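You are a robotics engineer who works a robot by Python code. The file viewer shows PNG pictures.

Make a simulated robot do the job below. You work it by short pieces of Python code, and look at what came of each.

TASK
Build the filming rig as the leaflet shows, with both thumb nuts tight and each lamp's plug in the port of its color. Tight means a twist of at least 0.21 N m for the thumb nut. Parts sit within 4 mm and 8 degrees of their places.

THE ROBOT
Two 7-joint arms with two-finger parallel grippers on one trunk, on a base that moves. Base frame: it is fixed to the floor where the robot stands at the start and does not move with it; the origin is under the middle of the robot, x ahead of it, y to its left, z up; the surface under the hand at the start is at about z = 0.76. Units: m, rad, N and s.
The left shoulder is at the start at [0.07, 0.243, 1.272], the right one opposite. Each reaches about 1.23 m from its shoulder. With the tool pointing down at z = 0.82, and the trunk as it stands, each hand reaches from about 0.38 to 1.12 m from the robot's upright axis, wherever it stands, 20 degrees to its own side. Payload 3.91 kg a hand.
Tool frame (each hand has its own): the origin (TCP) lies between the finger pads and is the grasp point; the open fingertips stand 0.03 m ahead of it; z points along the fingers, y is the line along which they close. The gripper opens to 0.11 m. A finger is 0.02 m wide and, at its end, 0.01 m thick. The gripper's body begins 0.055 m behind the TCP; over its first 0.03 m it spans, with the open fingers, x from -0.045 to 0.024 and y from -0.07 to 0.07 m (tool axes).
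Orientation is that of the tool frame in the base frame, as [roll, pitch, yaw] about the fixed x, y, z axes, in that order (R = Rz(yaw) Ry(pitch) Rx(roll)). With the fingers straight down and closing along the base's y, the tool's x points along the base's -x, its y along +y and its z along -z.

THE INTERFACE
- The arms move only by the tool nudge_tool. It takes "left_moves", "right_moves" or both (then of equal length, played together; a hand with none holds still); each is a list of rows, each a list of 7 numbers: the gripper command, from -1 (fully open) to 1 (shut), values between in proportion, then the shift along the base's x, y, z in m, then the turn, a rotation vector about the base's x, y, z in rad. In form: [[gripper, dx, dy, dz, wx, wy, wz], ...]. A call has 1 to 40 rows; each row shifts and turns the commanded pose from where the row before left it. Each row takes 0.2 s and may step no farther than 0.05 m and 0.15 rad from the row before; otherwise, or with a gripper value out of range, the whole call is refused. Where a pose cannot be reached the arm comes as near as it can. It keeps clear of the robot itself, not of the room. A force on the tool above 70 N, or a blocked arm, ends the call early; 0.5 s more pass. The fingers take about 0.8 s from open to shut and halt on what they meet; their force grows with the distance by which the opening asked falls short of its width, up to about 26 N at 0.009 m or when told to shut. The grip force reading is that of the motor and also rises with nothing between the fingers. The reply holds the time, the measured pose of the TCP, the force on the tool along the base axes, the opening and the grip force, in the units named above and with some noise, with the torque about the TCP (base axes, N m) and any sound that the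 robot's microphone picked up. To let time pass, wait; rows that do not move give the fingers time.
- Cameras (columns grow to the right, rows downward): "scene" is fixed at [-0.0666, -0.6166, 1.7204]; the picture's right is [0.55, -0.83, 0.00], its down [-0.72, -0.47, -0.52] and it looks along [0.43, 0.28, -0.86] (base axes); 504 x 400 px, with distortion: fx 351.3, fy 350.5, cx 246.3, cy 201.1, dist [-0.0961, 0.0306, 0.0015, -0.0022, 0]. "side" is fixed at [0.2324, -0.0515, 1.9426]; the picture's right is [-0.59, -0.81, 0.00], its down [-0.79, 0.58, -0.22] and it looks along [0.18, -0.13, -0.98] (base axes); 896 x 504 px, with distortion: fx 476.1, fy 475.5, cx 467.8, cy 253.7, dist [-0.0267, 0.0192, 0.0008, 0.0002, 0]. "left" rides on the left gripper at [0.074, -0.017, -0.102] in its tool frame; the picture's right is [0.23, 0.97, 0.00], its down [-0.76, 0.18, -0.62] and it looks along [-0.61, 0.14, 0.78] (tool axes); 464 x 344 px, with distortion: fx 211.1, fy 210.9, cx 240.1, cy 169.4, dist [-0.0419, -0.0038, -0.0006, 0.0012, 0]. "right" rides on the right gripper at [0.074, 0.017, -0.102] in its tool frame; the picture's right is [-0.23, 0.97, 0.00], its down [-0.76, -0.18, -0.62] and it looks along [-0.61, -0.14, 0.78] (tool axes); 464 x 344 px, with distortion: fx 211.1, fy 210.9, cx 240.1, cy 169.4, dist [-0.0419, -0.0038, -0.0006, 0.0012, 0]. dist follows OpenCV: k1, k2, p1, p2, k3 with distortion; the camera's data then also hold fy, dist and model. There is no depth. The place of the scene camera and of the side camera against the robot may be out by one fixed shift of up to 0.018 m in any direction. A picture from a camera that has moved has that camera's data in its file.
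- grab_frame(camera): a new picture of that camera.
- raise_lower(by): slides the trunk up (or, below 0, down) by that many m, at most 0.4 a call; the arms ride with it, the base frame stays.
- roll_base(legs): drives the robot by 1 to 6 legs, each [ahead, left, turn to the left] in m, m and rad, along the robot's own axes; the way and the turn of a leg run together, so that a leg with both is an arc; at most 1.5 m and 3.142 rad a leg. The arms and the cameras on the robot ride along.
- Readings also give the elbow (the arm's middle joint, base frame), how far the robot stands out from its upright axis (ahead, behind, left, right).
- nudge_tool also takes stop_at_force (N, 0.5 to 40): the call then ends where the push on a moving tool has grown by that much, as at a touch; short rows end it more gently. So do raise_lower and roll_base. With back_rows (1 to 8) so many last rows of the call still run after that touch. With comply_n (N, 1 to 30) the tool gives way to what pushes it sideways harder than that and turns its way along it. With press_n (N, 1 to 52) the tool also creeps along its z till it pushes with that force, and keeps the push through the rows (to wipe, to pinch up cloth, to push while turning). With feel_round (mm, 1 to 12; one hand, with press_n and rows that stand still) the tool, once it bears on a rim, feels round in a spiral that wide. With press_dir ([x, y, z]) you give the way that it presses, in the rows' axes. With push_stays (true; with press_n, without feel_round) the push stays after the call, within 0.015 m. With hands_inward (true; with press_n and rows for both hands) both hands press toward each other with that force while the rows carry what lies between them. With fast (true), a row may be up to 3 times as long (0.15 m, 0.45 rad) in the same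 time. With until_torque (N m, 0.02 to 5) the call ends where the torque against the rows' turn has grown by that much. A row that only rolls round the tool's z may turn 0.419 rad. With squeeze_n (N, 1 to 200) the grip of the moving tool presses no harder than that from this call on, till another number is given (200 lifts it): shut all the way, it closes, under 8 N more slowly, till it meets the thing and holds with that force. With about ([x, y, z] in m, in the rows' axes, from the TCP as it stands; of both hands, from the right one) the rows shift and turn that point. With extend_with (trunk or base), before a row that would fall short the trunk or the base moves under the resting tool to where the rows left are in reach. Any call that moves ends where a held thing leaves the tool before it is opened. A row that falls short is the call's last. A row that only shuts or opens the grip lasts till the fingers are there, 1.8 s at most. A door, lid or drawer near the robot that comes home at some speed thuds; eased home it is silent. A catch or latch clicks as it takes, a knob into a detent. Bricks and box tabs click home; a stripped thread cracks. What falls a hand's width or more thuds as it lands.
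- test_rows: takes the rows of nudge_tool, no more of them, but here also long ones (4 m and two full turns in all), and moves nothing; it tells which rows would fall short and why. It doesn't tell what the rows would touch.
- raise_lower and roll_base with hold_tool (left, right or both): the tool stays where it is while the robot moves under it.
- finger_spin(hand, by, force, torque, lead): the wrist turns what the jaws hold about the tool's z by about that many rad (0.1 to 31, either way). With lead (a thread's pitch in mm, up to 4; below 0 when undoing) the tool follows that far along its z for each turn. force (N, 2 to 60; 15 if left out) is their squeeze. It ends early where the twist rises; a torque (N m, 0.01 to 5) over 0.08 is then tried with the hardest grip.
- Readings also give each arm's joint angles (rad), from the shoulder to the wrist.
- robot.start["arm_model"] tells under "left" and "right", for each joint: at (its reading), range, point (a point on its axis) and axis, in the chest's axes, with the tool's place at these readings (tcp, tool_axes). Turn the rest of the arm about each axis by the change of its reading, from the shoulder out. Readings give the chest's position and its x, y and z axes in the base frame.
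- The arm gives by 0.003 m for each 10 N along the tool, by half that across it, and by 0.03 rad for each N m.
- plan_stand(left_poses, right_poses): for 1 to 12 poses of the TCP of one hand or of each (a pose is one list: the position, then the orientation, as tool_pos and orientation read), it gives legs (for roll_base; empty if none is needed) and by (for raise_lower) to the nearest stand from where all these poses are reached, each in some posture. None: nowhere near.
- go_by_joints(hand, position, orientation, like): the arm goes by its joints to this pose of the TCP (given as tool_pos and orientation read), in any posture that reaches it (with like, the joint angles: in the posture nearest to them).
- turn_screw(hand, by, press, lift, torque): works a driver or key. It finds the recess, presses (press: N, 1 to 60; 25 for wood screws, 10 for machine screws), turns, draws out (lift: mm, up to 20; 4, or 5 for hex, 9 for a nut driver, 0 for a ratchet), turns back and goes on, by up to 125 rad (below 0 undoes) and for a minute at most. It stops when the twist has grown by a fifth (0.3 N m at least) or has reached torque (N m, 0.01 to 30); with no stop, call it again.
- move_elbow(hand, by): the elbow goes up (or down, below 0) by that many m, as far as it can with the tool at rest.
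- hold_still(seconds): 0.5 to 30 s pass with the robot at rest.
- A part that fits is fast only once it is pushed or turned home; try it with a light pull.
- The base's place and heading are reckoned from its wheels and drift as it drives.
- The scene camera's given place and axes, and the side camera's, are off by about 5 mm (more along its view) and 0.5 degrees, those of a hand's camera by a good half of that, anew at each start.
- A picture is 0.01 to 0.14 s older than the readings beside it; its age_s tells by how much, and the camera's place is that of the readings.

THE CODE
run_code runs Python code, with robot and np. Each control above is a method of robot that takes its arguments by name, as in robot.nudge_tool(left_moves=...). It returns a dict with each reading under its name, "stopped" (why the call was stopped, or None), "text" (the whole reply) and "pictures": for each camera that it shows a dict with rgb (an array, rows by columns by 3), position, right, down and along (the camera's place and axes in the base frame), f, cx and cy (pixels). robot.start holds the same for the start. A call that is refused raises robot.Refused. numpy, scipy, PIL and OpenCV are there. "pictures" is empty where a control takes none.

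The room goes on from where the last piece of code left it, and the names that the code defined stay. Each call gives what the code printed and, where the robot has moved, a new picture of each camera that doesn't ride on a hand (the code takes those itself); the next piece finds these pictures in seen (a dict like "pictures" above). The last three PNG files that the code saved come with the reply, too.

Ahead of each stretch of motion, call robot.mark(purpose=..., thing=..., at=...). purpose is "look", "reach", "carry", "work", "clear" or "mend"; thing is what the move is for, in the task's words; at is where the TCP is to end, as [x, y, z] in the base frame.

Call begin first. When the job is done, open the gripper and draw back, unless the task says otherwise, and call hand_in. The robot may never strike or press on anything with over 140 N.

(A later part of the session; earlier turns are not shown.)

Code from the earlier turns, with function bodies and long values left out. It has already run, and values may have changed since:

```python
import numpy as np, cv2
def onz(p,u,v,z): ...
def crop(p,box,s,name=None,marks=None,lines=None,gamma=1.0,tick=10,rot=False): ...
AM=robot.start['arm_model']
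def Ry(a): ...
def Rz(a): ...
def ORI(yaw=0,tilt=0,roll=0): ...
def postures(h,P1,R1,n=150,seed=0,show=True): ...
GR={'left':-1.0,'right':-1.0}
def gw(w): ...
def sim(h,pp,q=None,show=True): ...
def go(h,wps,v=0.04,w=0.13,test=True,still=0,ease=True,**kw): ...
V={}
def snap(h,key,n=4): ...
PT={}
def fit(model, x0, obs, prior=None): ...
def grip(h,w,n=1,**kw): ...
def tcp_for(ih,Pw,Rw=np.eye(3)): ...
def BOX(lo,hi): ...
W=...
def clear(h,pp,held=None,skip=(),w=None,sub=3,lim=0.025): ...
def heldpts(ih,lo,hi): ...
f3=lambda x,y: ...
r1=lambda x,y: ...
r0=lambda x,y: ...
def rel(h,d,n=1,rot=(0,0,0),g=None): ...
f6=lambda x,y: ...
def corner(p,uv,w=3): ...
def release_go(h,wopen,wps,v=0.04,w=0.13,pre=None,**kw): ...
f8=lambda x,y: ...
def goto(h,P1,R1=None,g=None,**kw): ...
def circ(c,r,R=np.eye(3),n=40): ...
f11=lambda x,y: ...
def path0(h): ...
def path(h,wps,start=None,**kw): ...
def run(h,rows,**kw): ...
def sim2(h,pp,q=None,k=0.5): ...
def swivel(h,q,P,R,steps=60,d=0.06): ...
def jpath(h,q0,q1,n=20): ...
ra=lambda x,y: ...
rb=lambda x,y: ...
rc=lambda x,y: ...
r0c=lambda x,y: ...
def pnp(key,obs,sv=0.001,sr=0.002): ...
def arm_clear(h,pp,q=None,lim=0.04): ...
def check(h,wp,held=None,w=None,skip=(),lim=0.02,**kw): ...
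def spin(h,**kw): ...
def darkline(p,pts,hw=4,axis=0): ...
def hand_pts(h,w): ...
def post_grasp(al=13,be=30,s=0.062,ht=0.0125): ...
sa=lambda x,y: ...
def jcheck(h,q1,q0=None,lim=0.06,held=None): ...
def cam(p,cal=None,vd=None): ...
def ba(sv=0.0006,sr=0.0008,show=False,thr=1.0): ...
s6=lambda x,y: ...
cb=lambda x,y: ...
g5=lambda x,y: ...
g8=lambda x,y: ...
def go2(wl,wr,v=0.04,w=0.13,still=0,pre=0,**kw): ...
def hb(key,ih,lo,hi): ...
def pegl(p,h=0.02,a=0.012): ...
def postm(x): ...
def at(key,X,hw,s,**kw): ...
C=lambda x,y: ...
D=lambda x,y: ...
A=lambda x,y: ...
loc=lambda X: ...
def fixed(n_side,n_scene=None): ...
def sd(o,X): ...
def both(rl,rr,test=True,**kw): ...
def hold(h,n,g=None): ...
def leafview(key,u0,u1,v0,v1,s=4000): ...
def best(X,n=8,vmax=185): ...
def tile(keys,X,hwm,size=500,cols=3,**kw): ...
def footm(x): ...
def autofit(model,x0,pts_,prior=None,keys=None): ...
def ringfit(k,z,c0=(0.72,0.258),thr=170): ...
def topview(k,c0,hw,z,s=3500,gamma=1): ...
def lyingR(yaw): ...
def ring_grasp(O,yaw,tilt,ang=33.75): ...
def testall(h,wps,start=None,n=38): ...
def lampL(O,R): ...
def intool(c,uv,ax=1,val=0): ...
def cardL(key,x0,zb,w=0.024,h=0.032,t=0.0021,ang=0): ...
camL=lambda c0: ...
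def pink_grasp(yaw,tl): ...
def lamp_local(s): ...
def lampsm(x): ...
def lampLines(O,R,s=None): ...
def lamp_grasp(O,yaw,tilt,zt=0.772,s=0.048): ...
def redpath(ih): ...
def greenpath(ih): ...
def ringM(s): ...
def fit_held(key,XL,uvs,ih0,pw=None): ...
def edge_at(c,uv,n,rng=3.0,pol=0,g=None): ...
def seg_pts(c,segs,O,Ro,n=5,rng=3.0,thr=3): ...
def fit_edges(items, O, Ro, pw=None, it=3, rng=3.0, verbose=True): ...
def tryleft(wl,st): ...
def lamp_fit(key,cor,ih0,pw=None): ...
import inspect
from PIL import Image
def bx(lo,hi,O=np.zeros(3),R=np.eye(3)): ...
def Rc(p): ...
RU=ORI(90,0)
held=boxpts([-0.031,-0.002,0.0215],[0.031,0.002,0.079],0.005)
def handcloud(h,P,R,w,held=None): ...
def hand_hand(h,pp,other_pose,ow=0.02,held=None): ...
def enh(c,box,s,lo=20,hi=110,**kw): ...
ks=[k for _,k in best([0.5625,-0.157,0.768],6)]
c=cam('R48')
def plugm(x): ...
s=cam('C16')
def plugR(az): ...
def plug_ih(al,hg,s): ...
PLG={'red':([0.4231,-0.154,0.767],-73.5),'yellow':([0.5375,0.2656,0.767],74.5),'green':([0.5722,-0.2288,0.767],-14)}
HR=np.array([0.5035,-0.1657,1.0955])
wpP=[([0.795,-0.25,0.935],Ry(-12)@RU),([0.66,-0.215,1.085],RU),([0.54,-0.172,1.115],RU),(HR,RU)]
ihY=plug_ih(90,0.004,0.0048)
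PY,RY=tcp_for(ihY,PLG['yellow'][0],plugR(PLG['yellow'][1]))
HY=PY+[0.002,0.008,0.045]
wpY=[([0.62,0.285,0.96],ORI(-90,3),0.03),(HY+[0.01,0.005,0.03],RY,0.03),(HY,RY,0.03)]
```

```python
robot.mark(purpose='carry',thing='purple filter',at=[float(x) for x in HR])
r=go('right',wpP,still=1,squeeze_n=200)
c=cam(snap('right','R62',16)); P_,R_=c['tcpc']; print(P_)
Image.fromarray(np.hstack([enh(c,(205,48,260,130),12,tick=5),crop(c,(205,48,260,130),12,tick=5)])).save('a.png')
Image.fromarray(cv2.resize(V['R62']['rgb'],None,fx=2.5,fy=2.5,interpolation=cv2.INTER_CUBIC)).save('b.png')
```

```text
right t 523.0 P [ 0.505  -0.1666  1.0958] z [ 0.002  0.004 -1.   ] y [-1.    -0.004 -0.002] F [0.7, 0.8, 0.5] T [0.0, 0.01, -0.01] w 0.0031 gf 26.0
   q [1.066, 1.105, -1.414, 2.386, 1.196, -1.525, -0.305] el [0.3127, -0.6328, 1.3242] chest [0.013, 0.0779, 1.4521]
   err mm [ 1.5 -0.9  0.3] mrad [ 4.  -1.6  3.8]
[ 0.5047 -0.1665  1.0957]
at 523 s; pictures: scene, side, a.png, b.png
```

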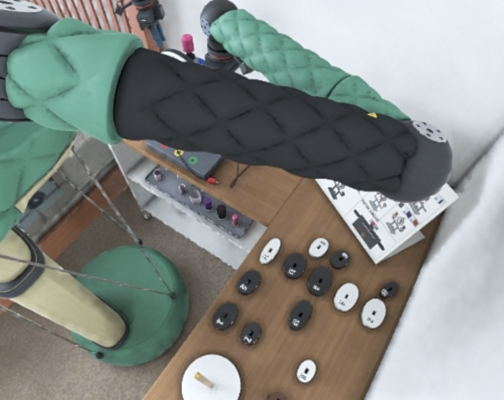

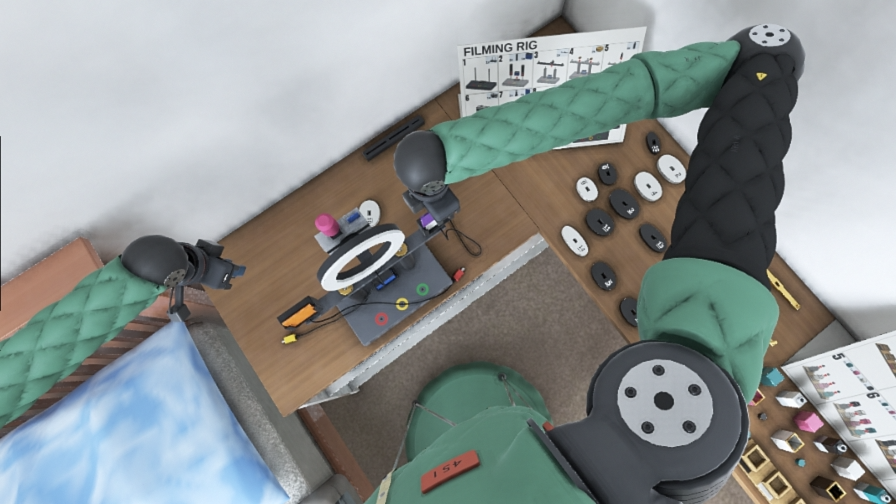

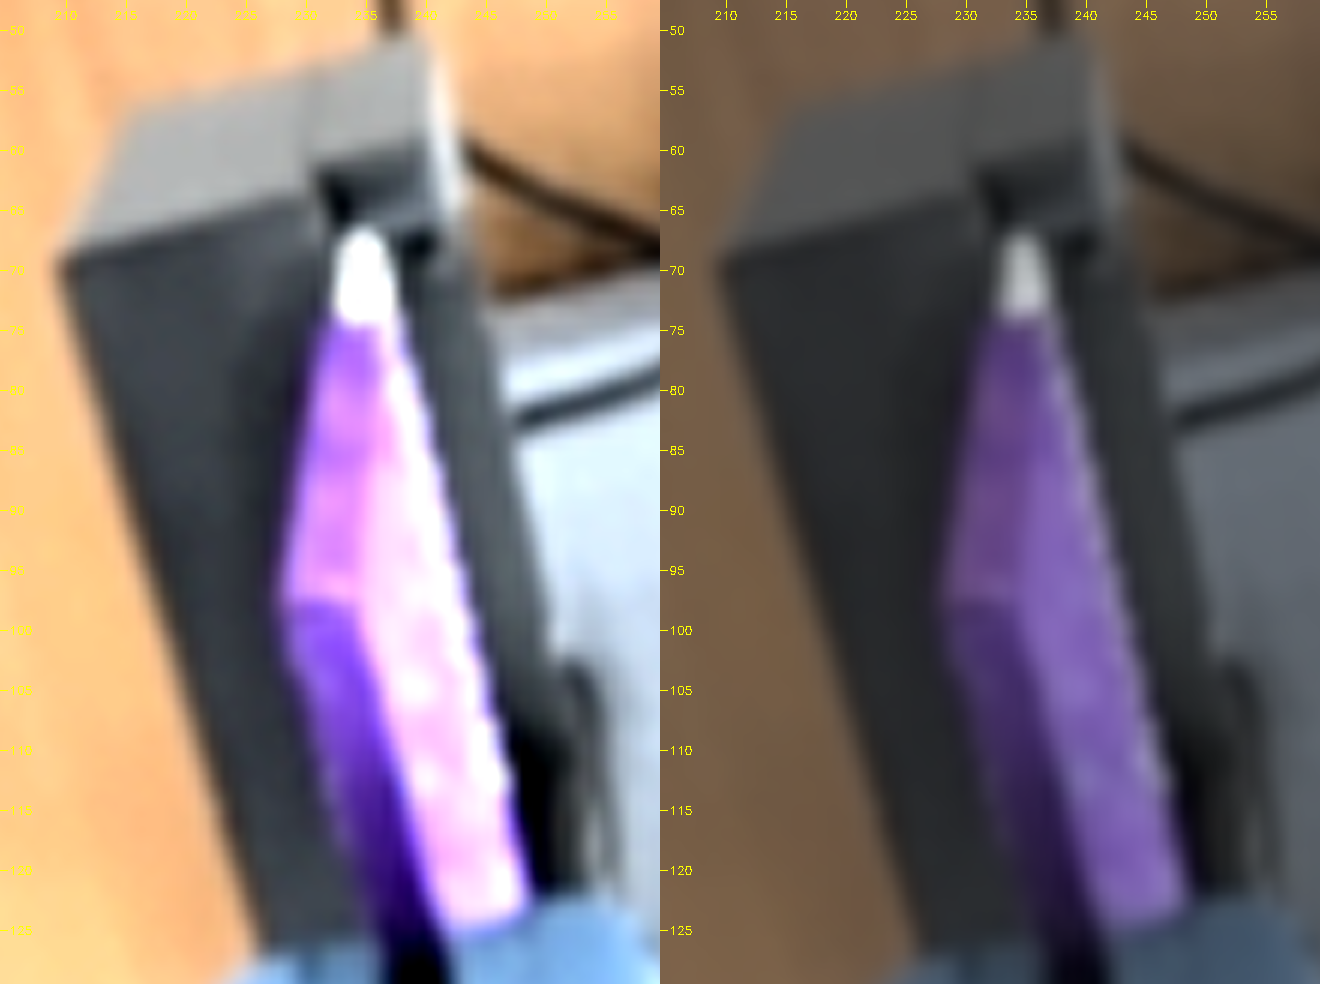

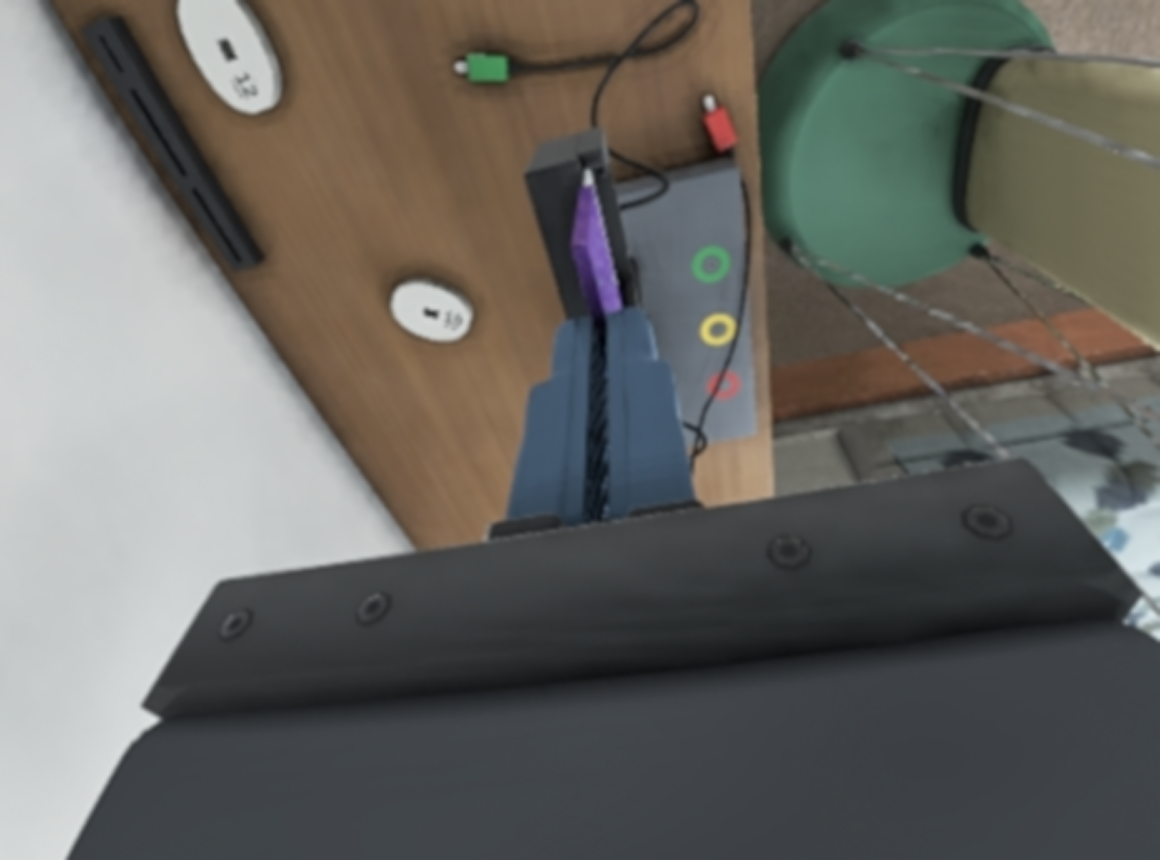

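```python
a=[onz(c,*uv,z) for uv,z in[((209.3,69),1.009),((230.2,63.3),1.009),((240.2,59.3),1.0025),((226,127),1.009)]]; print(np.round(a,4))
f=[onz(c,*uv,P_[2]-0.0805) for uv in[(231.7,74.6),(236.6,73.7)]]; print(np.round(f,4))
dx=(a[1][0]-0.0026)-(f[0][0]+f[1][0])/2; dy=(a[1][1]+0.0056)-(f[0][1]+f[1][1])/2; print(dx,dy, R_.round(4))
```

```text
[[ 0.5237 -0.2037  1.009 ]
 [ 0.5057 -0.204   1.009 ]
 [ 0.4974 -0.2038  1.0025]
 [ 0.5243 -0.1491  1.009 ]]
[[ 0.5061 -0.1966  1.0152]
 [ 0.5021 -0.1964  1.0152]]
-0.0009763359862406951 -0.0018503224512569083 [[ 0.0045 -1.      0.0002]
 [-1.     -0.0045  0.0029]
 [-0.0029 -0.0002 -1.    ]]
at 523 s; pictures: none, as the robot has not moved
```

```python
robot.mark(purpose='work',thing='purple filter',at=[0.5037,-0.168,1.046])
rows=[[1,-0.0008,-0.0016,-0.003,0,0,0]]+[[1,0,0,-0.002,0,0,0]]*7+[[1,0,0,-0.004,0,0,0]]*7+[[1,0,0,-0.0015,0,0,0]]*6
r=run('right',rows,stop_at_force=4)
c=cam(snap('right','R63',8)); P_,R_=c['tcpc']; print(P_)
Image.fromarray(np.hstack([enh(c,(185,55,265,150),9,tick=5),crop(c,(185,55,265,150),9,tick=5)])).save('a.png')
```

```text
>> stopped in row 20 (right hand): the force on the tool changed by as much as was asked; the commanded pose now lies on the row's line, as far along as the tool got
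right t 527.5 P [ 0.5051 -0.1676  1.0478] z [ 0.002  0.004 -1.   ] y [-1.    -0.004 -0.002] F [-0.7, 0.7, 2.0] T [0.0, -0.02, 0.01] w 0.0031 gf 25.7
   q [1.002, 1.094, -1.449, 2.344, 1.11, -1.471, -0.321] el [0.3105, -0.6248, 1.3035] chest [0.0127, 0.0779, 1.4521]
   err mm [ 2.4 -0.3  0. ] mrad [ 4.  -1.6  3.8]
[ 0.5051 -0.1676  1.0476]
at 527 s; pictures: scene, side, a.png
```

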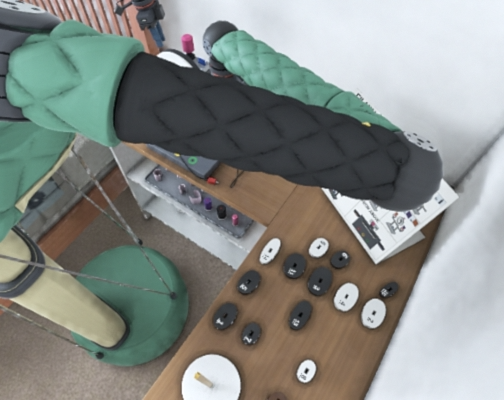

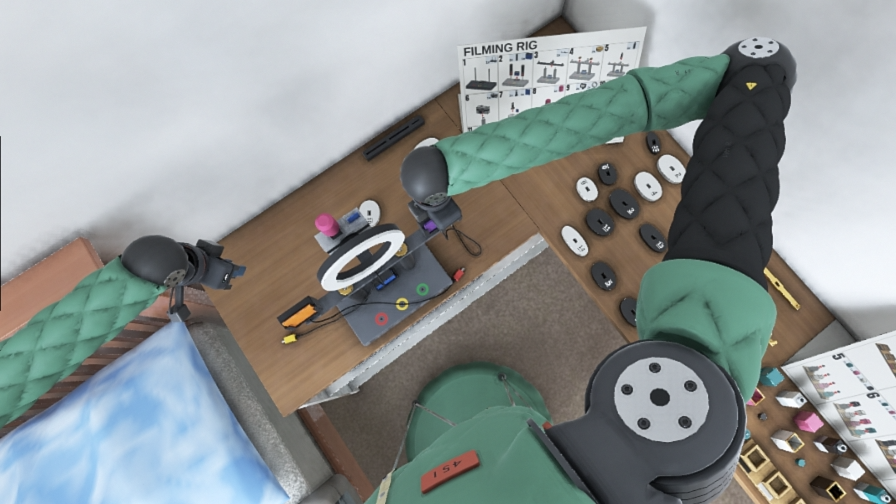

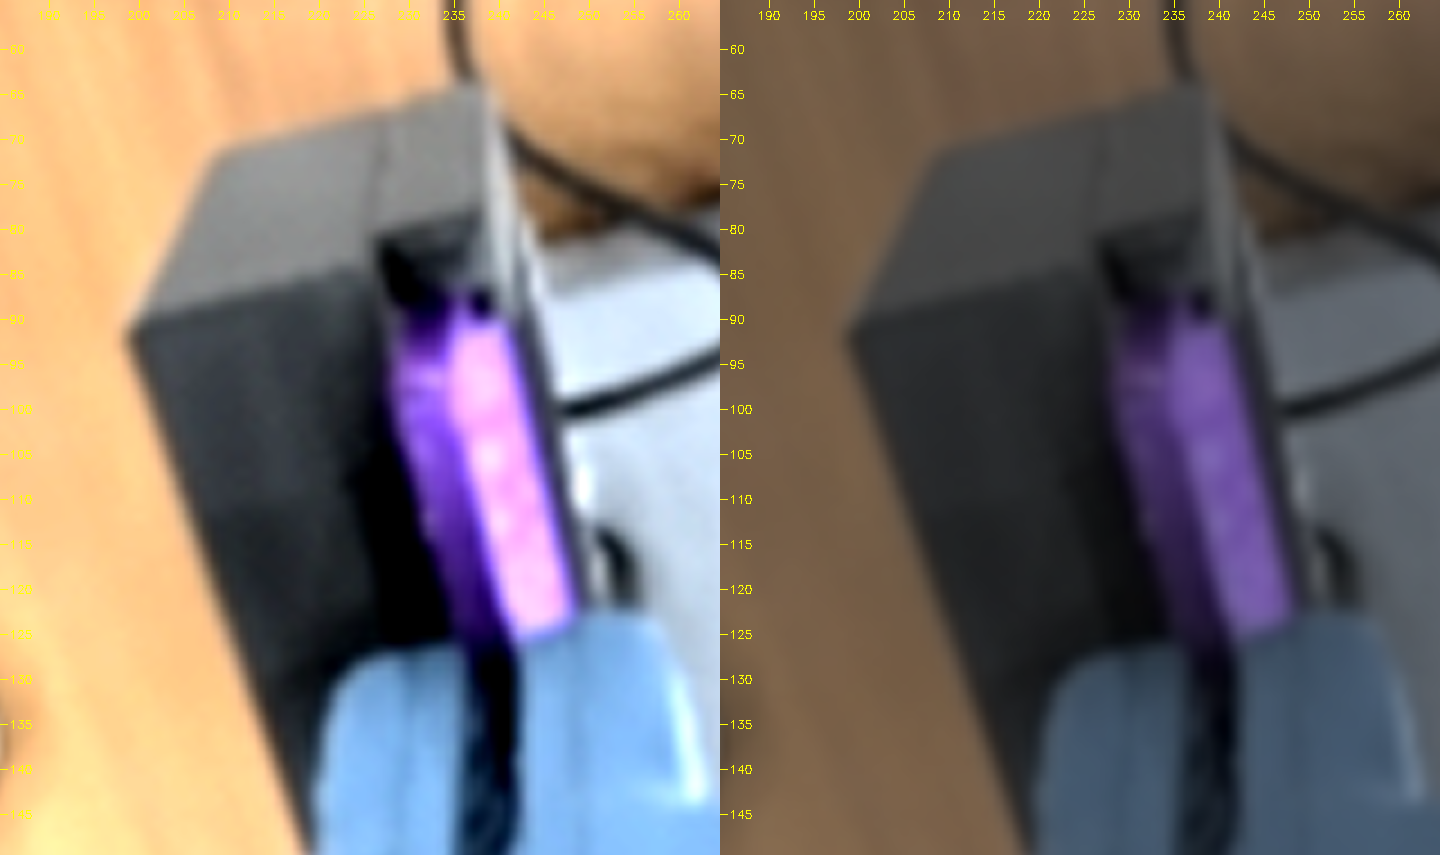

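```python
def plugL(O,R):
    L=bx([-0.007,-0.007,-0.0125],[0.007,0.007,0.0125],np.array(O),R)
    t=np.linspace(0,2*np.pi,13)
    for z in(-0.0125,-0.0225): L.append(np.array(O)+np.column_stack([0.003*np.cos(t),0.003*np.sin(t),0*t+z])@R.T)
    return L
L=sum([plugL(PLG[k][0],plugR(PLG[k][1])) for k in PLG],[])+bx([0.4126,-0.1312,0.76],[0.5426,0.1288,0.79])
Image.fromarray(np.vstack([tile(['R62','R63','S21'],PLG['red'][0],0.04,size=500,lines=L),tile(['R62','R63','C16'],PLG['green'][0],0.04,size=500,lines=L)])).save('a.png')
print(np.round(AM['right']['range'],2).tolist())
for h,port,al in[('right','portR',85),('left','portY',90),('right','portG',45)]:
    i_=plug_ih(al,0.002,0.004); Pi,Ri=tcp_for(i_,PT[port]+[0,0,0.013]); print(h,port,Pi.round(3)); postures(h,Pi,Ri,n=60)
```

```text
[[-1.15, 2.97], [-0.4, 2.57], [-2.57, 2.57], [0.03, 2.51], [-2.86, 2.86], [-2.01, 2.01], [-3.0, 3.0]]
right portR [0.416 0.059 0.807]
[-0.37  0.31 -0.79  1.85 -1.68 -0.84  1.76] [-0.093 -0.302  0.957] 0.66
[-0.12  0.47 -1.12  1.85  1.66  1.14 -1.39] [ 0.026 -0.379  0.959] 0.66
[-0.1   0.48 -1.14  1.85 -1.46 -1.16  1.75] [ 0.036 -0.383  0.96 ] 0.66
[ 0.22  0.55 -1.54  1.85  1.87  1.46 -1.32] [ 0.176 -0.413  0.984] 0.55
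[-0.6  -0.02 -0.41  1.85  0.94  0.43 -1.12] [-0.205 -0.133  0.988] 0.38
[-0.61 -0.04 -0.4   1.85 -2.24 -0.42  2.05] [-0.207 -0.125  0.99 ] 0.36
[ 0.44  0.53 -1.82  1.85 -1.13 -1.66  1.9 ] [ 0.272 -0.403  1.011] 0.35
[-0.67 -0.23 -0.24  1.85 -2.86 -0.3   2.56] [-0.225 -0.032  1.019] 0.0
[ 0.8   0.36 -2.28  1.85 -0.8  -1.98  2.12] [ 0.424 -0.327  1.075] 0.03
left portY [ 0.416 -0.001  0.805]
[-0.14  0.27 -1.09  1.71 -1.66 -1.12  1.76] [0.014 0.436 0.925] 0.67
[-0.11  0.29 -1.14  1.71  1.51  1.16 -1.39] [0.03  0.443 0.925] 0.69
[ 0.17  0.36 -1.49  1.71 -1.4  -1.46  1.77] [0.163 0.477 0.94 ] 0.55
[ 0.24  0.36 -1.58  1.71  1.81  1.53 -1.35] [0.197 0.478 0.948] 0.48
[-0.44  0.03 -0.68  1.71 -2.09 -0.73  1.91] [-0.133  0.315  0.951] 0.43
[-0.52 -0.08 -0.56  1.71  0.84  0.62 -1.1 ] [-0.166  0.263  0.97 ] 0.33
[ 0.43  0.34 -1.82  1.71 -1.18 -1.71  1.85] [0.284 0.467 0.974] 0.29
[-0.62 -0.29 -0.35  1.71 -2.86 -0.48  2.45] [-0.199  0.158  1.014] 0.0
[ 0.73  0.2  -2.21  1.71 -0.84 -2.01  2.04] [0.415 0.399 1.038] 0.0
right portG [ 0.424 -0.061  0.823]
[-0.45  0.38 -0.5   2.17 -0.43 -0.98  0.77] [-0.121 -0.347  0.982] 0.34
[-0.4   0.46 -0.57  2.17  2.7   1.01 -2.27] [-0.094 -0.382  0.987] 0.16
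[ 2.88  2.53  2.38  2.17  2.69  1.11 -2.05] [-0.021 -0.451  1.005] 0.03
[-0.64 -0.4   0.03  2.17 -0.04 -0.74 -0.37] [-0.193  0.049  1.03 ] 0.0
[ 0.08  0.79 -1.19  2.17  2.71  1.25 -1.72] [ 0.118 -0.522  1.052] 0.15
[ 0.09  0.79 -1.19  2.17 -0.43 -1.26  1.42] [ 0.12  -0.523  1.052] 0.34
[ 1.19  0.51 -2.51  2.17 -0.14 -1.55  2.36] [ 0.507 -0.408  1.245] 0.06
at 527 s; pictures: a.png
```

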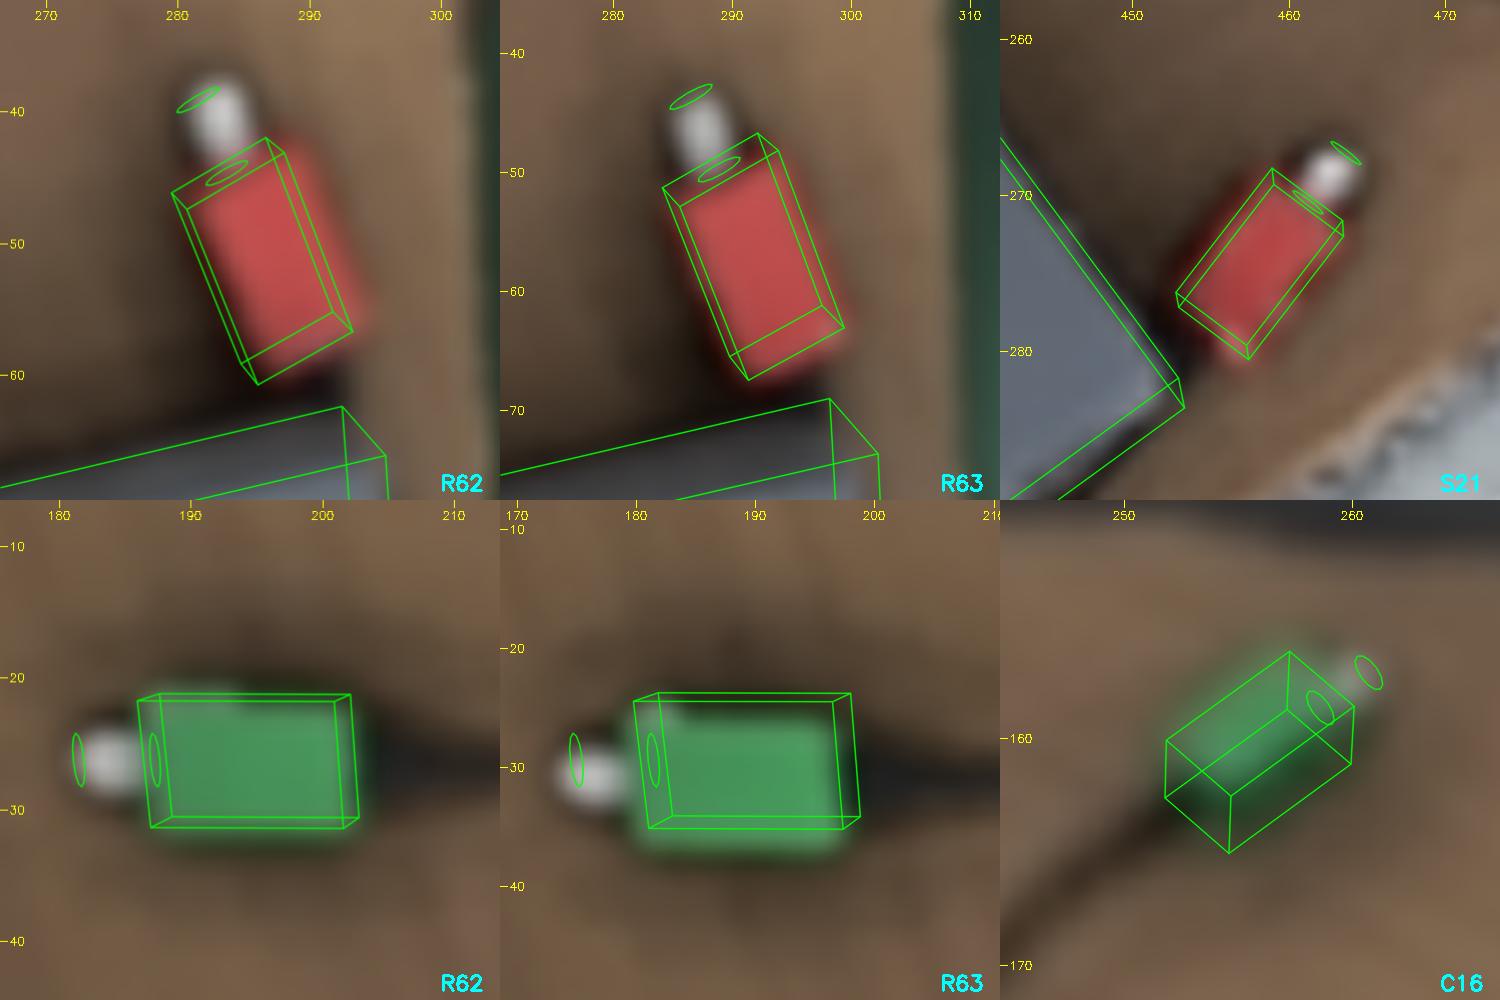

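```python
PLG['red']=([0.4221,-0.1537,0.767],-73.5); PLG['green']=([0.5727,-0.228,0.767],-14)
W['filtRM']=BOX([0.501,-0.198,0.96],[0.507,-0.136,1.021]); W.pop('cabR',None)
def clr(h,P,R,w,names):
    HPt=hand_pts(h,w); return {n:round(min(sd(W[n],X@R.T+P).min() for X in HPt.values())*1e3,1) for n in names}
for al,hg,s,daz in[(90,0.002,0.005,0),(85,0.002,0.004,0),(85,0.002,0.004,-8),(80,0.001,0.0035,0),(80,0.001,0.0035,-8),(80,0.001,0.0035,-12),(75,0.001,0.003,-10),(70,0.001,0.002,-12)]:
    i_=plug_ih(al,hg,s); Pg,Rg=tcp_for(i_,PLG['red'][0],plugR(PLG['red'][1]+daz)); Pi,Ri=tcp_for(i_,PT['portR']+[0,0,0.013])
    print(al,hg,s,daz,'pick',clr('right',Pg,Rg,0.024,['base','table','lampRM','bar']),'ins',clr('right',Pi,Ri,0.022,['base','table']))
# red cable in 3D
Image.fromarray(np.hstack([crop(cam('R62'),(240,30,330,200),6),crop(cam('R63'),(240,30,330,200),6)])).save('a.png')
```

```text
90 0.002 0.005 0 pick {'base': np.float64(1.5), 'table': np.float64(2.0), 'lampRM': np.float64(25.1), 'bar': np.float64(16.9)} ins {'base': np.float64(3.6), 'table': np.float64(30.6)}
85 0.002 0.004 0 pick {'base': np.float64(-0.3), 'table': np.float64(2.2), 'lampRM': np.float64(25.2), 'bar': np.float64(19.2)} ins {'base': np.float64(4.8), 'table': np.float64(34.8)}
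85 0.002 0.004 -8 pick {'base': np.float64(3.4), 'table': np.float64(2.2), 'lampRM': np.float64(25.7), 'bar': np.float64(19.8)} ins {'base': np.float64(4.8), 'table': np.float64(34.8)}
80 0.001 0.0035 0 pick {'base': np.float64(-1.1), 'table': np.float64(2.0), 'lampRM': np.float64(27.0), 'bar': np.float64(22.2)} ins {'base': np.float64(4.1), 'table': np.float64(34.1)}
80 0.001 0.0035 -8 pick {'base': np.float64(2.1), 'table': np.float64(2.0), 'lampRM': np.float64(26.1), 'bar': np.float64(21.2)} ins {'base': np.float64(4.1), 'table': np.float64(34.1)}
80 0.001 0.0035 -12 pick {'base': np.float64(3.9), 'table': np.float64(2.0), 'lampRM': np.float64(26.0), 'bar': np.float64(21.1)} ins {'base': np.float64(4.1), 'table': np.float64(34.1)}
75 0.001 0.003 -10 pick {'base': np.float64(0.7), 'table': np.float64(1.8), 'lampRM': np.float64(27.0), 'bar': np.float64(22.6)} ins {'base': np.float64(4.1), 'table': np.float64(34.1)}
70 0.001 0.002 -12 pick {'base': np.float64(-0.6), 'table': np.float64(2.0), 'lampRM': np.float64(27.7), 'bar': np.float64(23.2)} ins {'base': np.float64(4.4), 'table': np.float64(34.4)}
at 527 s; pictures: a.png
```

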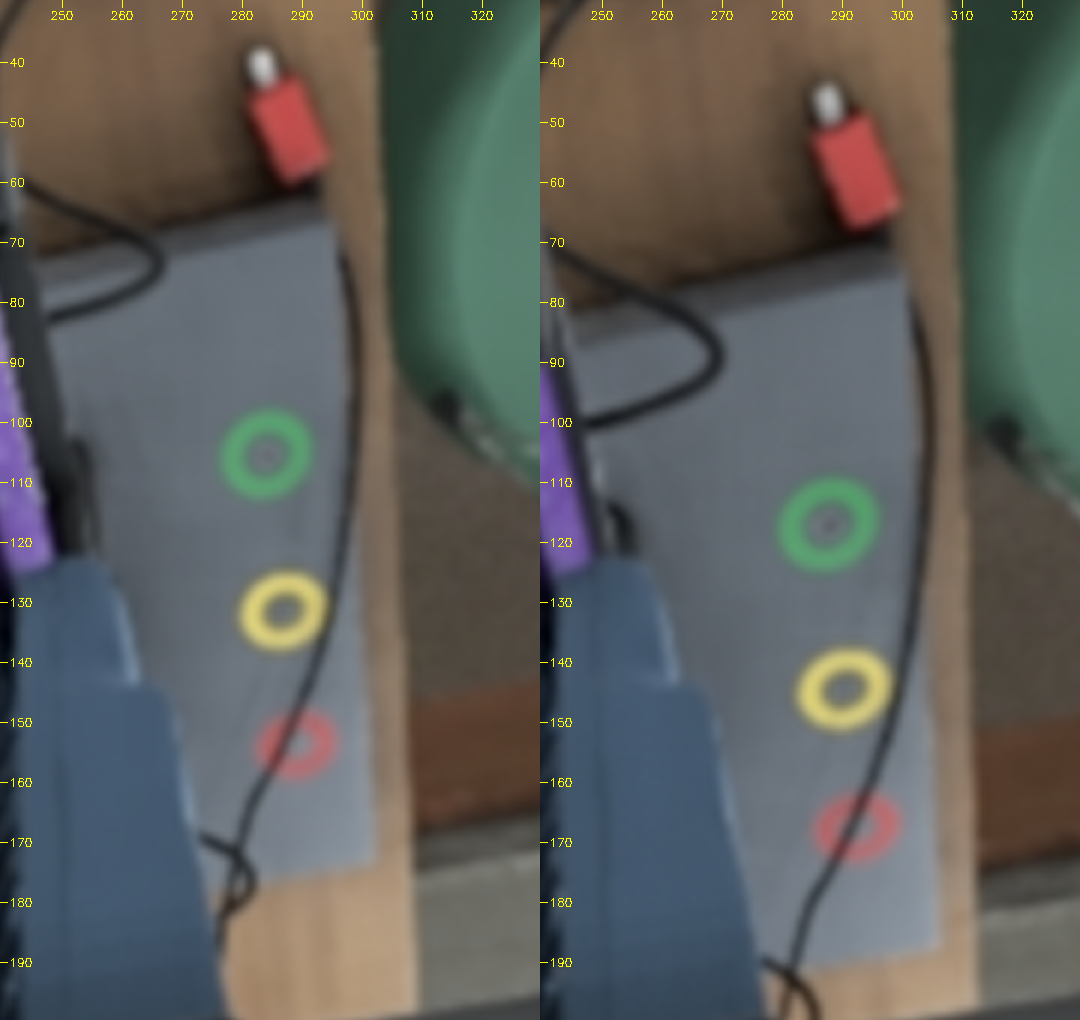

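```python
ihR=plug_ih(85,0.0012,0.004); PR_,RR_=tcp_for(ihR,PLG['red'][0],plugR(PLG['red'][1]-9)); print(PR_,RR_.round(2))
HRd=PR_+[0,-0.002,0.038]
P,R=path0('right')
wpR=[(P+[0,0,0.013],RU,0.013),([0.462,-0.168,1.052],RU,0.013),([0.422,-0.166,0.99],RU,0.024),([0.418,-0.158,0.90],RR_,0.024),(HRd,RR_,0.024)]
GR['right']=gw(0.013); E=check('right',wpR+[(PR_,RR_)],lim=0.025); print(E[:,7].round(2))
PiR,RiR=tcp_for(ihR,PT['portR']+[0,0,0.013])
wpR2=[(PR_+[-0.003,0.0,0.05],RR_,0.014),([0.40,-0.08,0.88],ORI(62,25),0.014),([0.40,0.02,0.865],ORI(25,62),0.014),(PiR+[0,0,0.025],RiR,0.014),(PiR,RiR,0.014)]
print(testall('right',wpR+[(PR_,RR_)]+wpR2))
pp=path('right',wpR2,start=(PR_,RR_)); clear('right',pp,heldpts(ihR,[-0.007,-0.007,-0.0225],[0.007,0.007,0.0125]),lim=0.025); E2=arm_clear('right',pp,q=E[-1,4:]); print(E2[::3].round(2))
GR['right']=1.0
```

```text
[ 0.4216 -0.1503  0.7929] [[ 0.13 -0.99  0.01]
 [-0.99 -0.13 -0.09]
 [ 0.09  0.   -1.  ]]
10 rows every row is in reach
  clr ('fingers', 'filtRM') 1.7 at [ 0.502 -0.167  1.052]
  clr ('fingers', 'table') 2.2 at [ 0.422 -0.15   0.793]
  clr ('fingers', 'base') 4.6 at [ 0.422 -0.15   0.793]
  clr ('fingers', 'lampRM') 13.0 at [ 0.502 -0.167  1.052]
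  clr ('body', 'bar') 19.1 at [ 0.422 -0.151  0.808]
  clr ('body', 'lampRM') 19.6 at [ 0.422 -0.151  0.808]
  clr ('body', 'filtRM') 20.6 at [ 0.421 -0.153  0.841]
sim2 elbow min [ 0.2781 -0.6346  1.1885] max [ 0.3106 -0.5746  1.3107] err 0.0 q [ 0.73  0.93 -1.68  2.09  0.66 -1.29 -0.33]
  arm [(('fore', 'lampRM'), 36), (('fore', 'filtRM'), 36)]
[2.34 2.4  2.41 2.41 2.36 2.31 2.25 2.18 2.12 2.09]
every row is in reach
  clr ('held', 'base') -9.9 at [0.416 0.059 0.806]
  clr ('fingers', 'base') 4.0 at [0.416 0.059 0.806]
  clr ('held', 'table') 5.1 at [ 0.421 -0.15   0.798]
  clr ('fingers', 'table') 7.3 at [ 0.421 -0.15   0.798]
  clr ('body', 'bar') 19.5 at [ 0.421 -0.15   0.798]
  clr ('body', 'lampRM') 20.5 at [ 0.421 -0.15   0.808]
  clr ('body', 'filtRM') 22.9 at [ 0.419 -0.15   0.841]
sim2 elbow min [-0.0251 -0.6108  0.9558] max [ 0.3016 -0.3542  1.2091] err 0.0 q [-0.23  0.42 -0.98  1.85 -1.55 -1.02  1.75]
  arm [(('upper', 'stand'), -7), (('fore', 'stand'), 3), (('upper', 'junk'), 4), (('fore', 'junk'), 14), (('fore', 'lampRM'), 37), (('fore', 'filtRM'), 37)]
[[ 0.3  -0.58  1.19  0.    0.74  0.94 -1.67  2.12  0.67 -1.3  -0.33]
 [ 0.28 -0.6   1.21  0.    0.71  1.   -1.6   2.22  0.69 -1.22 -0.16]
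 [ 0.25 -0.61  1.2   0.    0.6   1.04 -1.51  2.27  0.6  -1.02  0.13]
 [ 0.2  -0.6   1.17  0.    0.42  1.02 -1.4   2.3   0.28 -0.87  0.5 ]
 [ 0.14 -0.57  1.1   0.    0.15  0.91 -1.24  2.27 -0.24 -0.83  0.88]
 [ 0.05 -0.5   1.03  0.   -0.09  0.74 -1.08  2.19 -0.76 -0.82  1.22]
 [-0.02 -0.41  0.98  0.   -0.23  0.53 -0.98  2.02 -1.29 -0.91  1.53]
 [-0.02 -0.35  0.96  0.   -0.23  0.42 -0.98  1.85 -1.55 -1.02  1.75]]
at 527 s; pictures: scene, side
```

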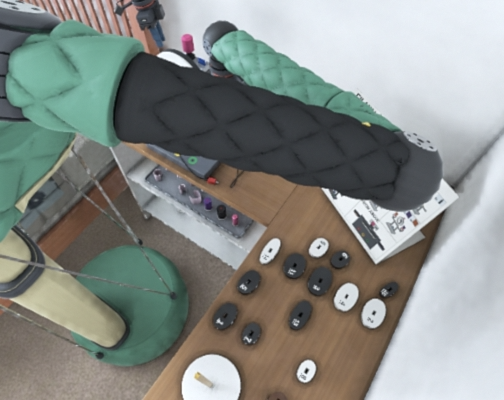

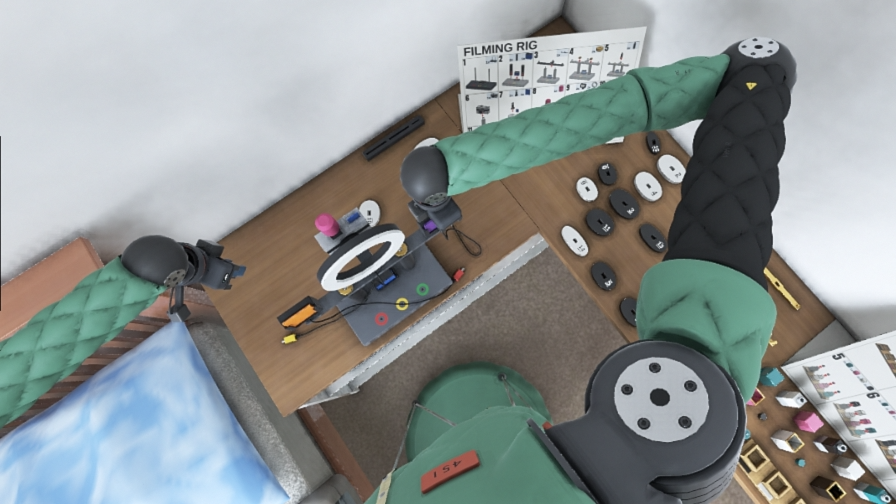

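```python
q0=E[-1,4:]
hp=heldpts(ihR,[-0.007,-0.007,-0.0225],[0.007,0.007,0.0125])
alts={
'yaw first':[(PR_+[-0.003,0,0.05],RR_,0.014),([0.40,-0.06,0.87],ORI(40,5),0.014),([0.40,0.04,0.87],ORI(0,20),0.014),(PiR+[0,0,0.025],RiR,0.014),(PiR,RiR,0.014)],
'pitch first':[(PR_+[-0.003,0,0.05],RR_,0.014),([0.40,-0.06,0.90],ORI(82,45),0.014),([0.40,0.04,0.90],ORI(50,85),0.014),(PiR+[0,0,0.025],RiR,0.014),(PiR,RiR,0.014)],
'move first':[(PR_+[-0.003,0,0.05],RR_,0.014),([0.40,0.03,0.88],ORI(70,25),0.014),(PiR+[0,0,0.025],RiR,0.014),(PiR,RiR,0.014)],
'direct':[(PR_+[-0.003,0,0.05],RR_,0.014),(PiR+[0,0,0.03],RiR,0.014),(PiR,RiR,0.014)]}
for k,w_ in alts.items():
    print(k); pp=path('right',w_,start=(PR_,RR_)); clear('right',pp,hp,lim=0.015,skip=('table',)); E2=arm_clear('right',pp,q=q0,lim=0.08); print(E2[::3,:3].round(2).tolist())
print('LEFT')
Rf=Rz(180); ihRl=(Rf@ihR[0],Rf@ihR[1])
PRl,RRl=tcp_for(ihRl,PLG['red'][0],plugR(PLG['red'][1]-9)); PiRl,RiRl=tcp_for(ihRl,PT['portR']+[0,0,0.013])
w_=[([0.56,0.30,1.05],ORI(-70,5),0.024),([0.41,0.24,1.0],ORI(-80,10),0.024),([0.39,-0.05,0.93],ORI(-82,10),0.024),(PRl+[0,0,0.04],RRl,0.024),(PRl,RRl)]
E3=check('left',w_,lim=0.02); print(E3[-1].round(2))
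w2=[(PRl+[-0.003,0,0.05],RRl,0.014),(PiRl+[0,0,0.03],RiRl,0.014),(PiRl,RiRl,0.014)]
pp=path('left',w2,start=(PRl,RRl)); clear('left',pp,heldpts(ihRl,[-0.007,-0.007,-0.0225],[0.007,0.007,0.0125]),lim=0.02); E4=arm_clear('left',pp,q=E3[-1,4:],lim=0.08); print(E4[::3].round(2))
```

```text
yaw first
  clr ('held', 'base') -9.9 at [0.416 0.059 0.806]
  clr ('fingers', 'base') 4.0 at [0.416 0.059 0.806]
sim2 elbow min [ 0.2048 -0.5874  0.9914] max [ 0.3016 -0.4119  1.2089] err 0.0 q [ 0.28  0.55 -1.63  1.85 -1.23 -1.52  1.84]
  arm [(('fore', 'lampRM'), 37), (('fore', 'filtRM'), 37), (('fore', 'ringM'), 51), (('fore', 'pR'), 60), (('fore', 'bar'), 60), (('fore', 'nutR'), 67), (('fore', 'rodR'), 76)]
[[0.3, -0.58, 1.2], [0.3, -0.58, 1.19], [0.29, -0.57, 1.17], [0.27, -0.55, 1.14], [0.26, -0.51, 1.08], [0.24, -0.45, 1.03], [0.22, -0.45, 1.02], [0.21, -0.44, 1.01], [0.21, -0.42, 0.99]]
pitch first
  clr ('held', 'base') -9.9 at [0.416 0.059 0.806]
  clr ('fingers', 'base') 4.0 at [0.416 0.059 0.806]
sim2 elbow min [-0.2374 -0.6286  0.9927] max [0.3016 0.0019 1.229 ] err 0.0 q [-0.68 -0.28 -0.2   1.85  0.05  0.29 -0.39]
  arm [(('upper', 'stand'), -52), (('fore', 'stand'), -42), (('fore', 'lampRM'), 37), (('fore', 'filtRM'), 37), (('upper', 'junk'), 40), (('fore', 'junk'), 46), (('fore', 'ringM'), 51), (('fore', 'pR'), 60), (('fore', 'bar'), 60), (('fore', 'nutR'), 67), (('fore', 'rodR'), 76)]
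[[0.3, -0.58, 1.2], [0.28, -0.61, 1.22], [0.24, -0.62, 1.23], [0.21, -0.63, 1.21], [0.09, -0.58, 1.11], [-0.05, -0.47, 1.02], [-0.19, -0.26, 0.99], [-0.24, -0.04, 1.03]]
move first
  clr ('held', 'base') -9.9 at [0.416 0.059 0.806]
  clr ('fingers', 'base') 4.0 at [0.416 0.059 0.806]
  clr ('body', 'cabY') 8.8 at [0.403 0.003 0.874]
sim2 elbow min [-0.0108 -0.5875  0.9564] max [ 0.3016 -0.3621  1.2091] err 0.0 q [-0.2   0.44 -1.02  1.85 -1.53 -1.06  1.75]
  arm [(('upper', 'junk'), 1), (('fore', 'junk'), 11), (('upper', 'stand'), 15), (('fore', 'stand'), 25), (('fore', 'lampRM'), 37), (('fore', 'filtRM'), 37), (('fore', 'ringM'), 51), (('fore', 'pR'), 60), (('fore', 'bar'), 60), (('fore', 'nutR'), 67), (('fore', 'rodR'), 76)]
[[0.3, -0.58, 1.2], [0.3, -0.57, 1.18], [0.29, -0.54, 1.13], [0.22, -0.53, 1.09], [0.13, -0.51, 1.04], [0.04, -0.45, 1.0], [-0.01, -0.38, 0.96]]
direct
  clr ('held', 'base') -9.9 at [0.416 0.059 0.806]
  clr ('fingers', 'base') 4.0 at [0.416 0.059 0.806]
sim2 elbow min [ 0.0494 -0.5945  0.9617] max [ 0.3016 -0.3884  1.2084] err 0.0 q [-0.07  0.49 -1.18  1.85 -1.44 -1.19  1.76]
  arm [(('upper', 'junk'), 12), (('fore', 'junk'), 22), (('fore', 'lampRM'), 37), (('fore', 'filtRM'), 37), (('upper', 'stand'), 43), (('fore', 'ringM'), 51), (('fore', 'stand'), 53), (('fore', 'pR'), 60), (('fore', 'bar'), 60), (('fore', 'nutR'), 67), (('fore', 'rodR'), 76)]
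[[0.3, -0.58, 1.19], [0.28, -0.59, 1.2], [0.24, -0.59, 1.17], [0.19, -0.58, 1.13], [0.14, -0.54, 1.07], [0.08, -0.48, 1.02], [0.05, -0.41, 0.97]]
LEFT
22 rows every row is in reach
  clr ('fingers', 'table') 2.2 at [ 0.422 -0.15   0.793]
  clr ('fingers', 'base') 4.6 at [ 0.422 -0.15   0.793]
  clr ('body', 'bar') 19.1 at [ 0.422 -0.15   0.808]
  clr ('body', 'lampRM') 19.6 at [ 0.422 -0.15   0.808]
sim2 elbow min [0.3909 0.3274 1.1477] max [0.5427 0.7595 1.4045] err 0.0 q [ 1.    0.07 -1.97  1.7   0.88 -1.2   0.42]
  arm [(('fore', 'ringM'), -27), (('fore', 'filtLM'), -1), (('fore', 'lampLM'), 9), (('fore', 'lens'), 20), (('fore', 'cabY'), 26), (('fore', 'lampRM'), 32), (('fore', 'filtRM'), 35), (('fore', 'camB'), 38), (('fore', 'nutR'), 38)]
[ 0.52  0.33  1.15  0.    1.    0.07 -1.97  1.7   0.88 -1.2   0.42]
  clr ('held', 'base') -9.9 at [0.416 0.059 0.806]
  clr ('fingers', 'base') 4.0 at [0.416 0.059 0.806]
  clr ('held', 'table') 5.1 at [ 0.421 -0.15   0.798]
  clr ('fingers', 'table') 7.3 at [ 0.421 -0.15   0.798]
  clr ('body', 'bar') 19.6 at [ 0.421 -0.15   0.798]
sim2 elbow min [0.3287 0.1887 1.0122] max [0.5667 0.5108 1.2438] err 0.178 q [ 0.55  0.42 -1.96  1.81 -1.02 -1.78 -1.22]
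  arm [(('fore', 'ringM'), -31), (('fore', 'filtLM'), 8), (('fore', 'lampLM'), 18), (('fore', 'lens'), 20), (('fore', 'lampRM'), 32), (('fore', 'filtRM'), 35), (('fore', 'camB'), 38), (('fore', 'cabY'), 38), (('fore', 'nutR'), 48), (('fore', 'micM'), 49), (('fore', 'pC'), 55), (('fore', 'rodR'), 55), (('fore', 'camP'), 57), (('fore', 'bar'), 59), (('fore', 'pR'), 60), (('upper', 'ringM'), 60), (('fore', 'post'), 61), (('fore', 'nutL'), 63), (('fore', 'rodL'), 67), (('fore', 'tubeR'), 70), (('fore', 'cardM'), 73), (('fore', 'stub'), 73), (('fore', 'pL'), 79)]
[[ 0.53  0.33  1.15  0.    1.02  0.08 -1.96  1.73  0.89 -1.22  0.43]
 [ 0.55  0.31  1.19  0.    1.11  0.04 -2.03  1.81  0.87 -1.38  0.41]
 [ 0.56  0.27  1.23  0.    1.18 -0.04 -2.18  1.84  0.8  -1.55  0.34]
 [ 0.56  0.23  1.24  0.    1.21 -0.11 -2.32  1.87  0.7  -1.74  0.24]
 [ 0.56  0.22  1.23  0.    1.2  -0.15 -2.44  1.88  0.54 -1.93  0.09]
 [ 0.55  0.19  1.23  0.11  1.2  -0.2  -2.57  1.89  0.39 -2.01 -0.06]
 [ 0.37  0.5   1.03  0.    0.65  0.39 -2.03  1.88 -0.91 -1.89 -1.19]]
at 527 s; pictures: scene, side
```

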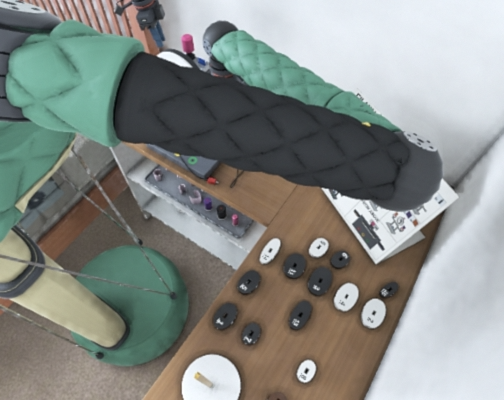

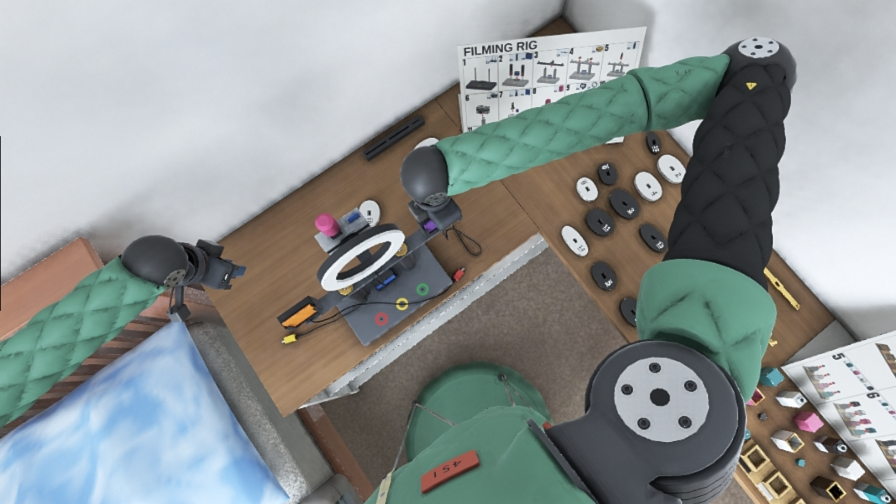

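```python
robot.mark(purpose='clear',thing='purple filter',at=[0.503,-0.168,1.06])
grip('right',0.013)
ihY=plug_ih(90,0.003,0.0048); PY,RY=tcp_for(ihY,PLG['yellow'][0],plugR(PLG['yellow'][1])); HY=PY+[0.002,0.008,0.04]
wpY=[([0.62,0.29,0.96],ORI(-90,3),0.028),(HY+[0.01,0.008,0.03],RY,0.028),(HY,RY,0.028)]
P,R=path0('right')
wpR=[(P+[0,0,0.015],RU,0.013),([0.462,-0.168,1.056],RU,0.013),([0.420,-0.166,0.99],RU,0.024),([0.417,-0.158,0.90],RR_,0.024),(HRd,RR_,0.024)]
check('left',wpY,lim=0.025,v=0.03); check('right',wpR,lim=0.02,v=0.03)
robot.mark(purpose='reach',thing='red plug and yellow plug',at=[float(x) for x in HRd])
r=go2(wpY,wpR,v=0.03,still=1)
snap('right','R64',8); snap('left','L58',8)
L=sum([plugL(PLG[k][0],plugR(PLG[k][1])) for k in PLG],[])+bx([0.4126,-0.1312,0.76],[0.5426,0.1288,0.79])
Image.fromarray(np.hstack([tile(['R64'],PLG['red'][0],0.045,size=800,cols=1,lines=L),tile(['L58'],PLG['yellow'][0],0.045,size=800,cols=1,lines=L)])).save('a.png')
Image.fromarray(np.hstack([cv2.resize(V[k]['rgb'],None,fx=2,fy=2,interpolation=cv2.INTER_CUBIC) for k in('R64','L58')])).save('b.png')
```

```text
right t 528.2 P [ 0.5048 -0.1673  1.048 ] z [-0.001  0.004 -1.   ] y [-1.    -0.004  0.001] F [-0.5, 0.2, 1.3] T [0.0, 0.0, -0.02] w 0.0131 gf 0.1
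   q [1.0, 1.094, -1.447, 2.344, 1.11, -1.473, -0.321] el [0.3105, -0.6248, 1.3035] chest [0.0127, 0.0778, 1.4522]
   err mm [ 2.1 -0.   0.2] mrad [4.  0.6 3.8]
11 rows every row is in reach
  clr ('body', 'lampLM') 22.4 at [0.539 0.271 0.832]
sim2 elbow min [0.4452 0.6752 1.3064] max [0.4656 0.7108 1.3799] err 0.0 q [ 1.26  0.77 -2.12  1.97  0.98 -1.01 -0.39]
  arm [(('fore', 'lampLM'), 28), (('fore', 'filtLM'), 38)]
12 rows every row is in reach
  clr ('fingers', 'filtRM') 2.3 at [ 0.503 -0.167  1.052]
  clr ('fingers', 'lampRM') 12.5 at [ 0.503 -0.167  1.052]
  clr ('fingers', 'base') 15.6 at [ 0.422 -0.152  0.831]
  clr ('body', 'bar') 18.9 at [ 0.422 -0.152  0.831]
  clr ('body', 'lampRM') 19.3 at [ 0.422 -0.152  0.831]
sim2 elbow min [ 0.2792 -0.635   1.2053] max [ 0.3114 -0.5856  1.3109] err 0.0 q [ 0.75  0.96 -1.66  2.16  0.69 -1.33 -0.33]
  arm [(('fore', 'filtRM'), 36), (('fore', 'lampRM'), 37)]
left t 531.2 P [0.5425 0.272  0.8323] z [-0.007 -0.005 -1.   ] y [ 0.966 -0.259 -0.006] F [0.0, -0.7, -0.7] T [-0.02, -0.02, -0.01] w 0.0281 gf 0.1
   q [1.258, 0.78, -2.108, 1.984, 0.984, -1.009, -0.391] el [0.4548, 0.6743, 1.3111] chest [0.01, 0.0782, 1.4526]
   err [3.8 1.3 0.1]
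right t 531.2 P [ 0.4206 -0.1507  0.8325] z [ 0.013 -0.085 -0.996] y [-0.991 -0.133 -0.002] F [1.9, 0.0, -0.3] T [0.01, -0.01, 0.01] w 0.0239 gf 0.0
   q [0.749, 0.965, -1.66, 2.18, 0.675, -1.344, -0.316] el [0.2981, -0.5884, 1.2048] chest [0.01, 0.0782, 1.4526]
   err [-1.   1.6  1.6]
at 531 s; pictures: scene, side, a.png, b.png
```

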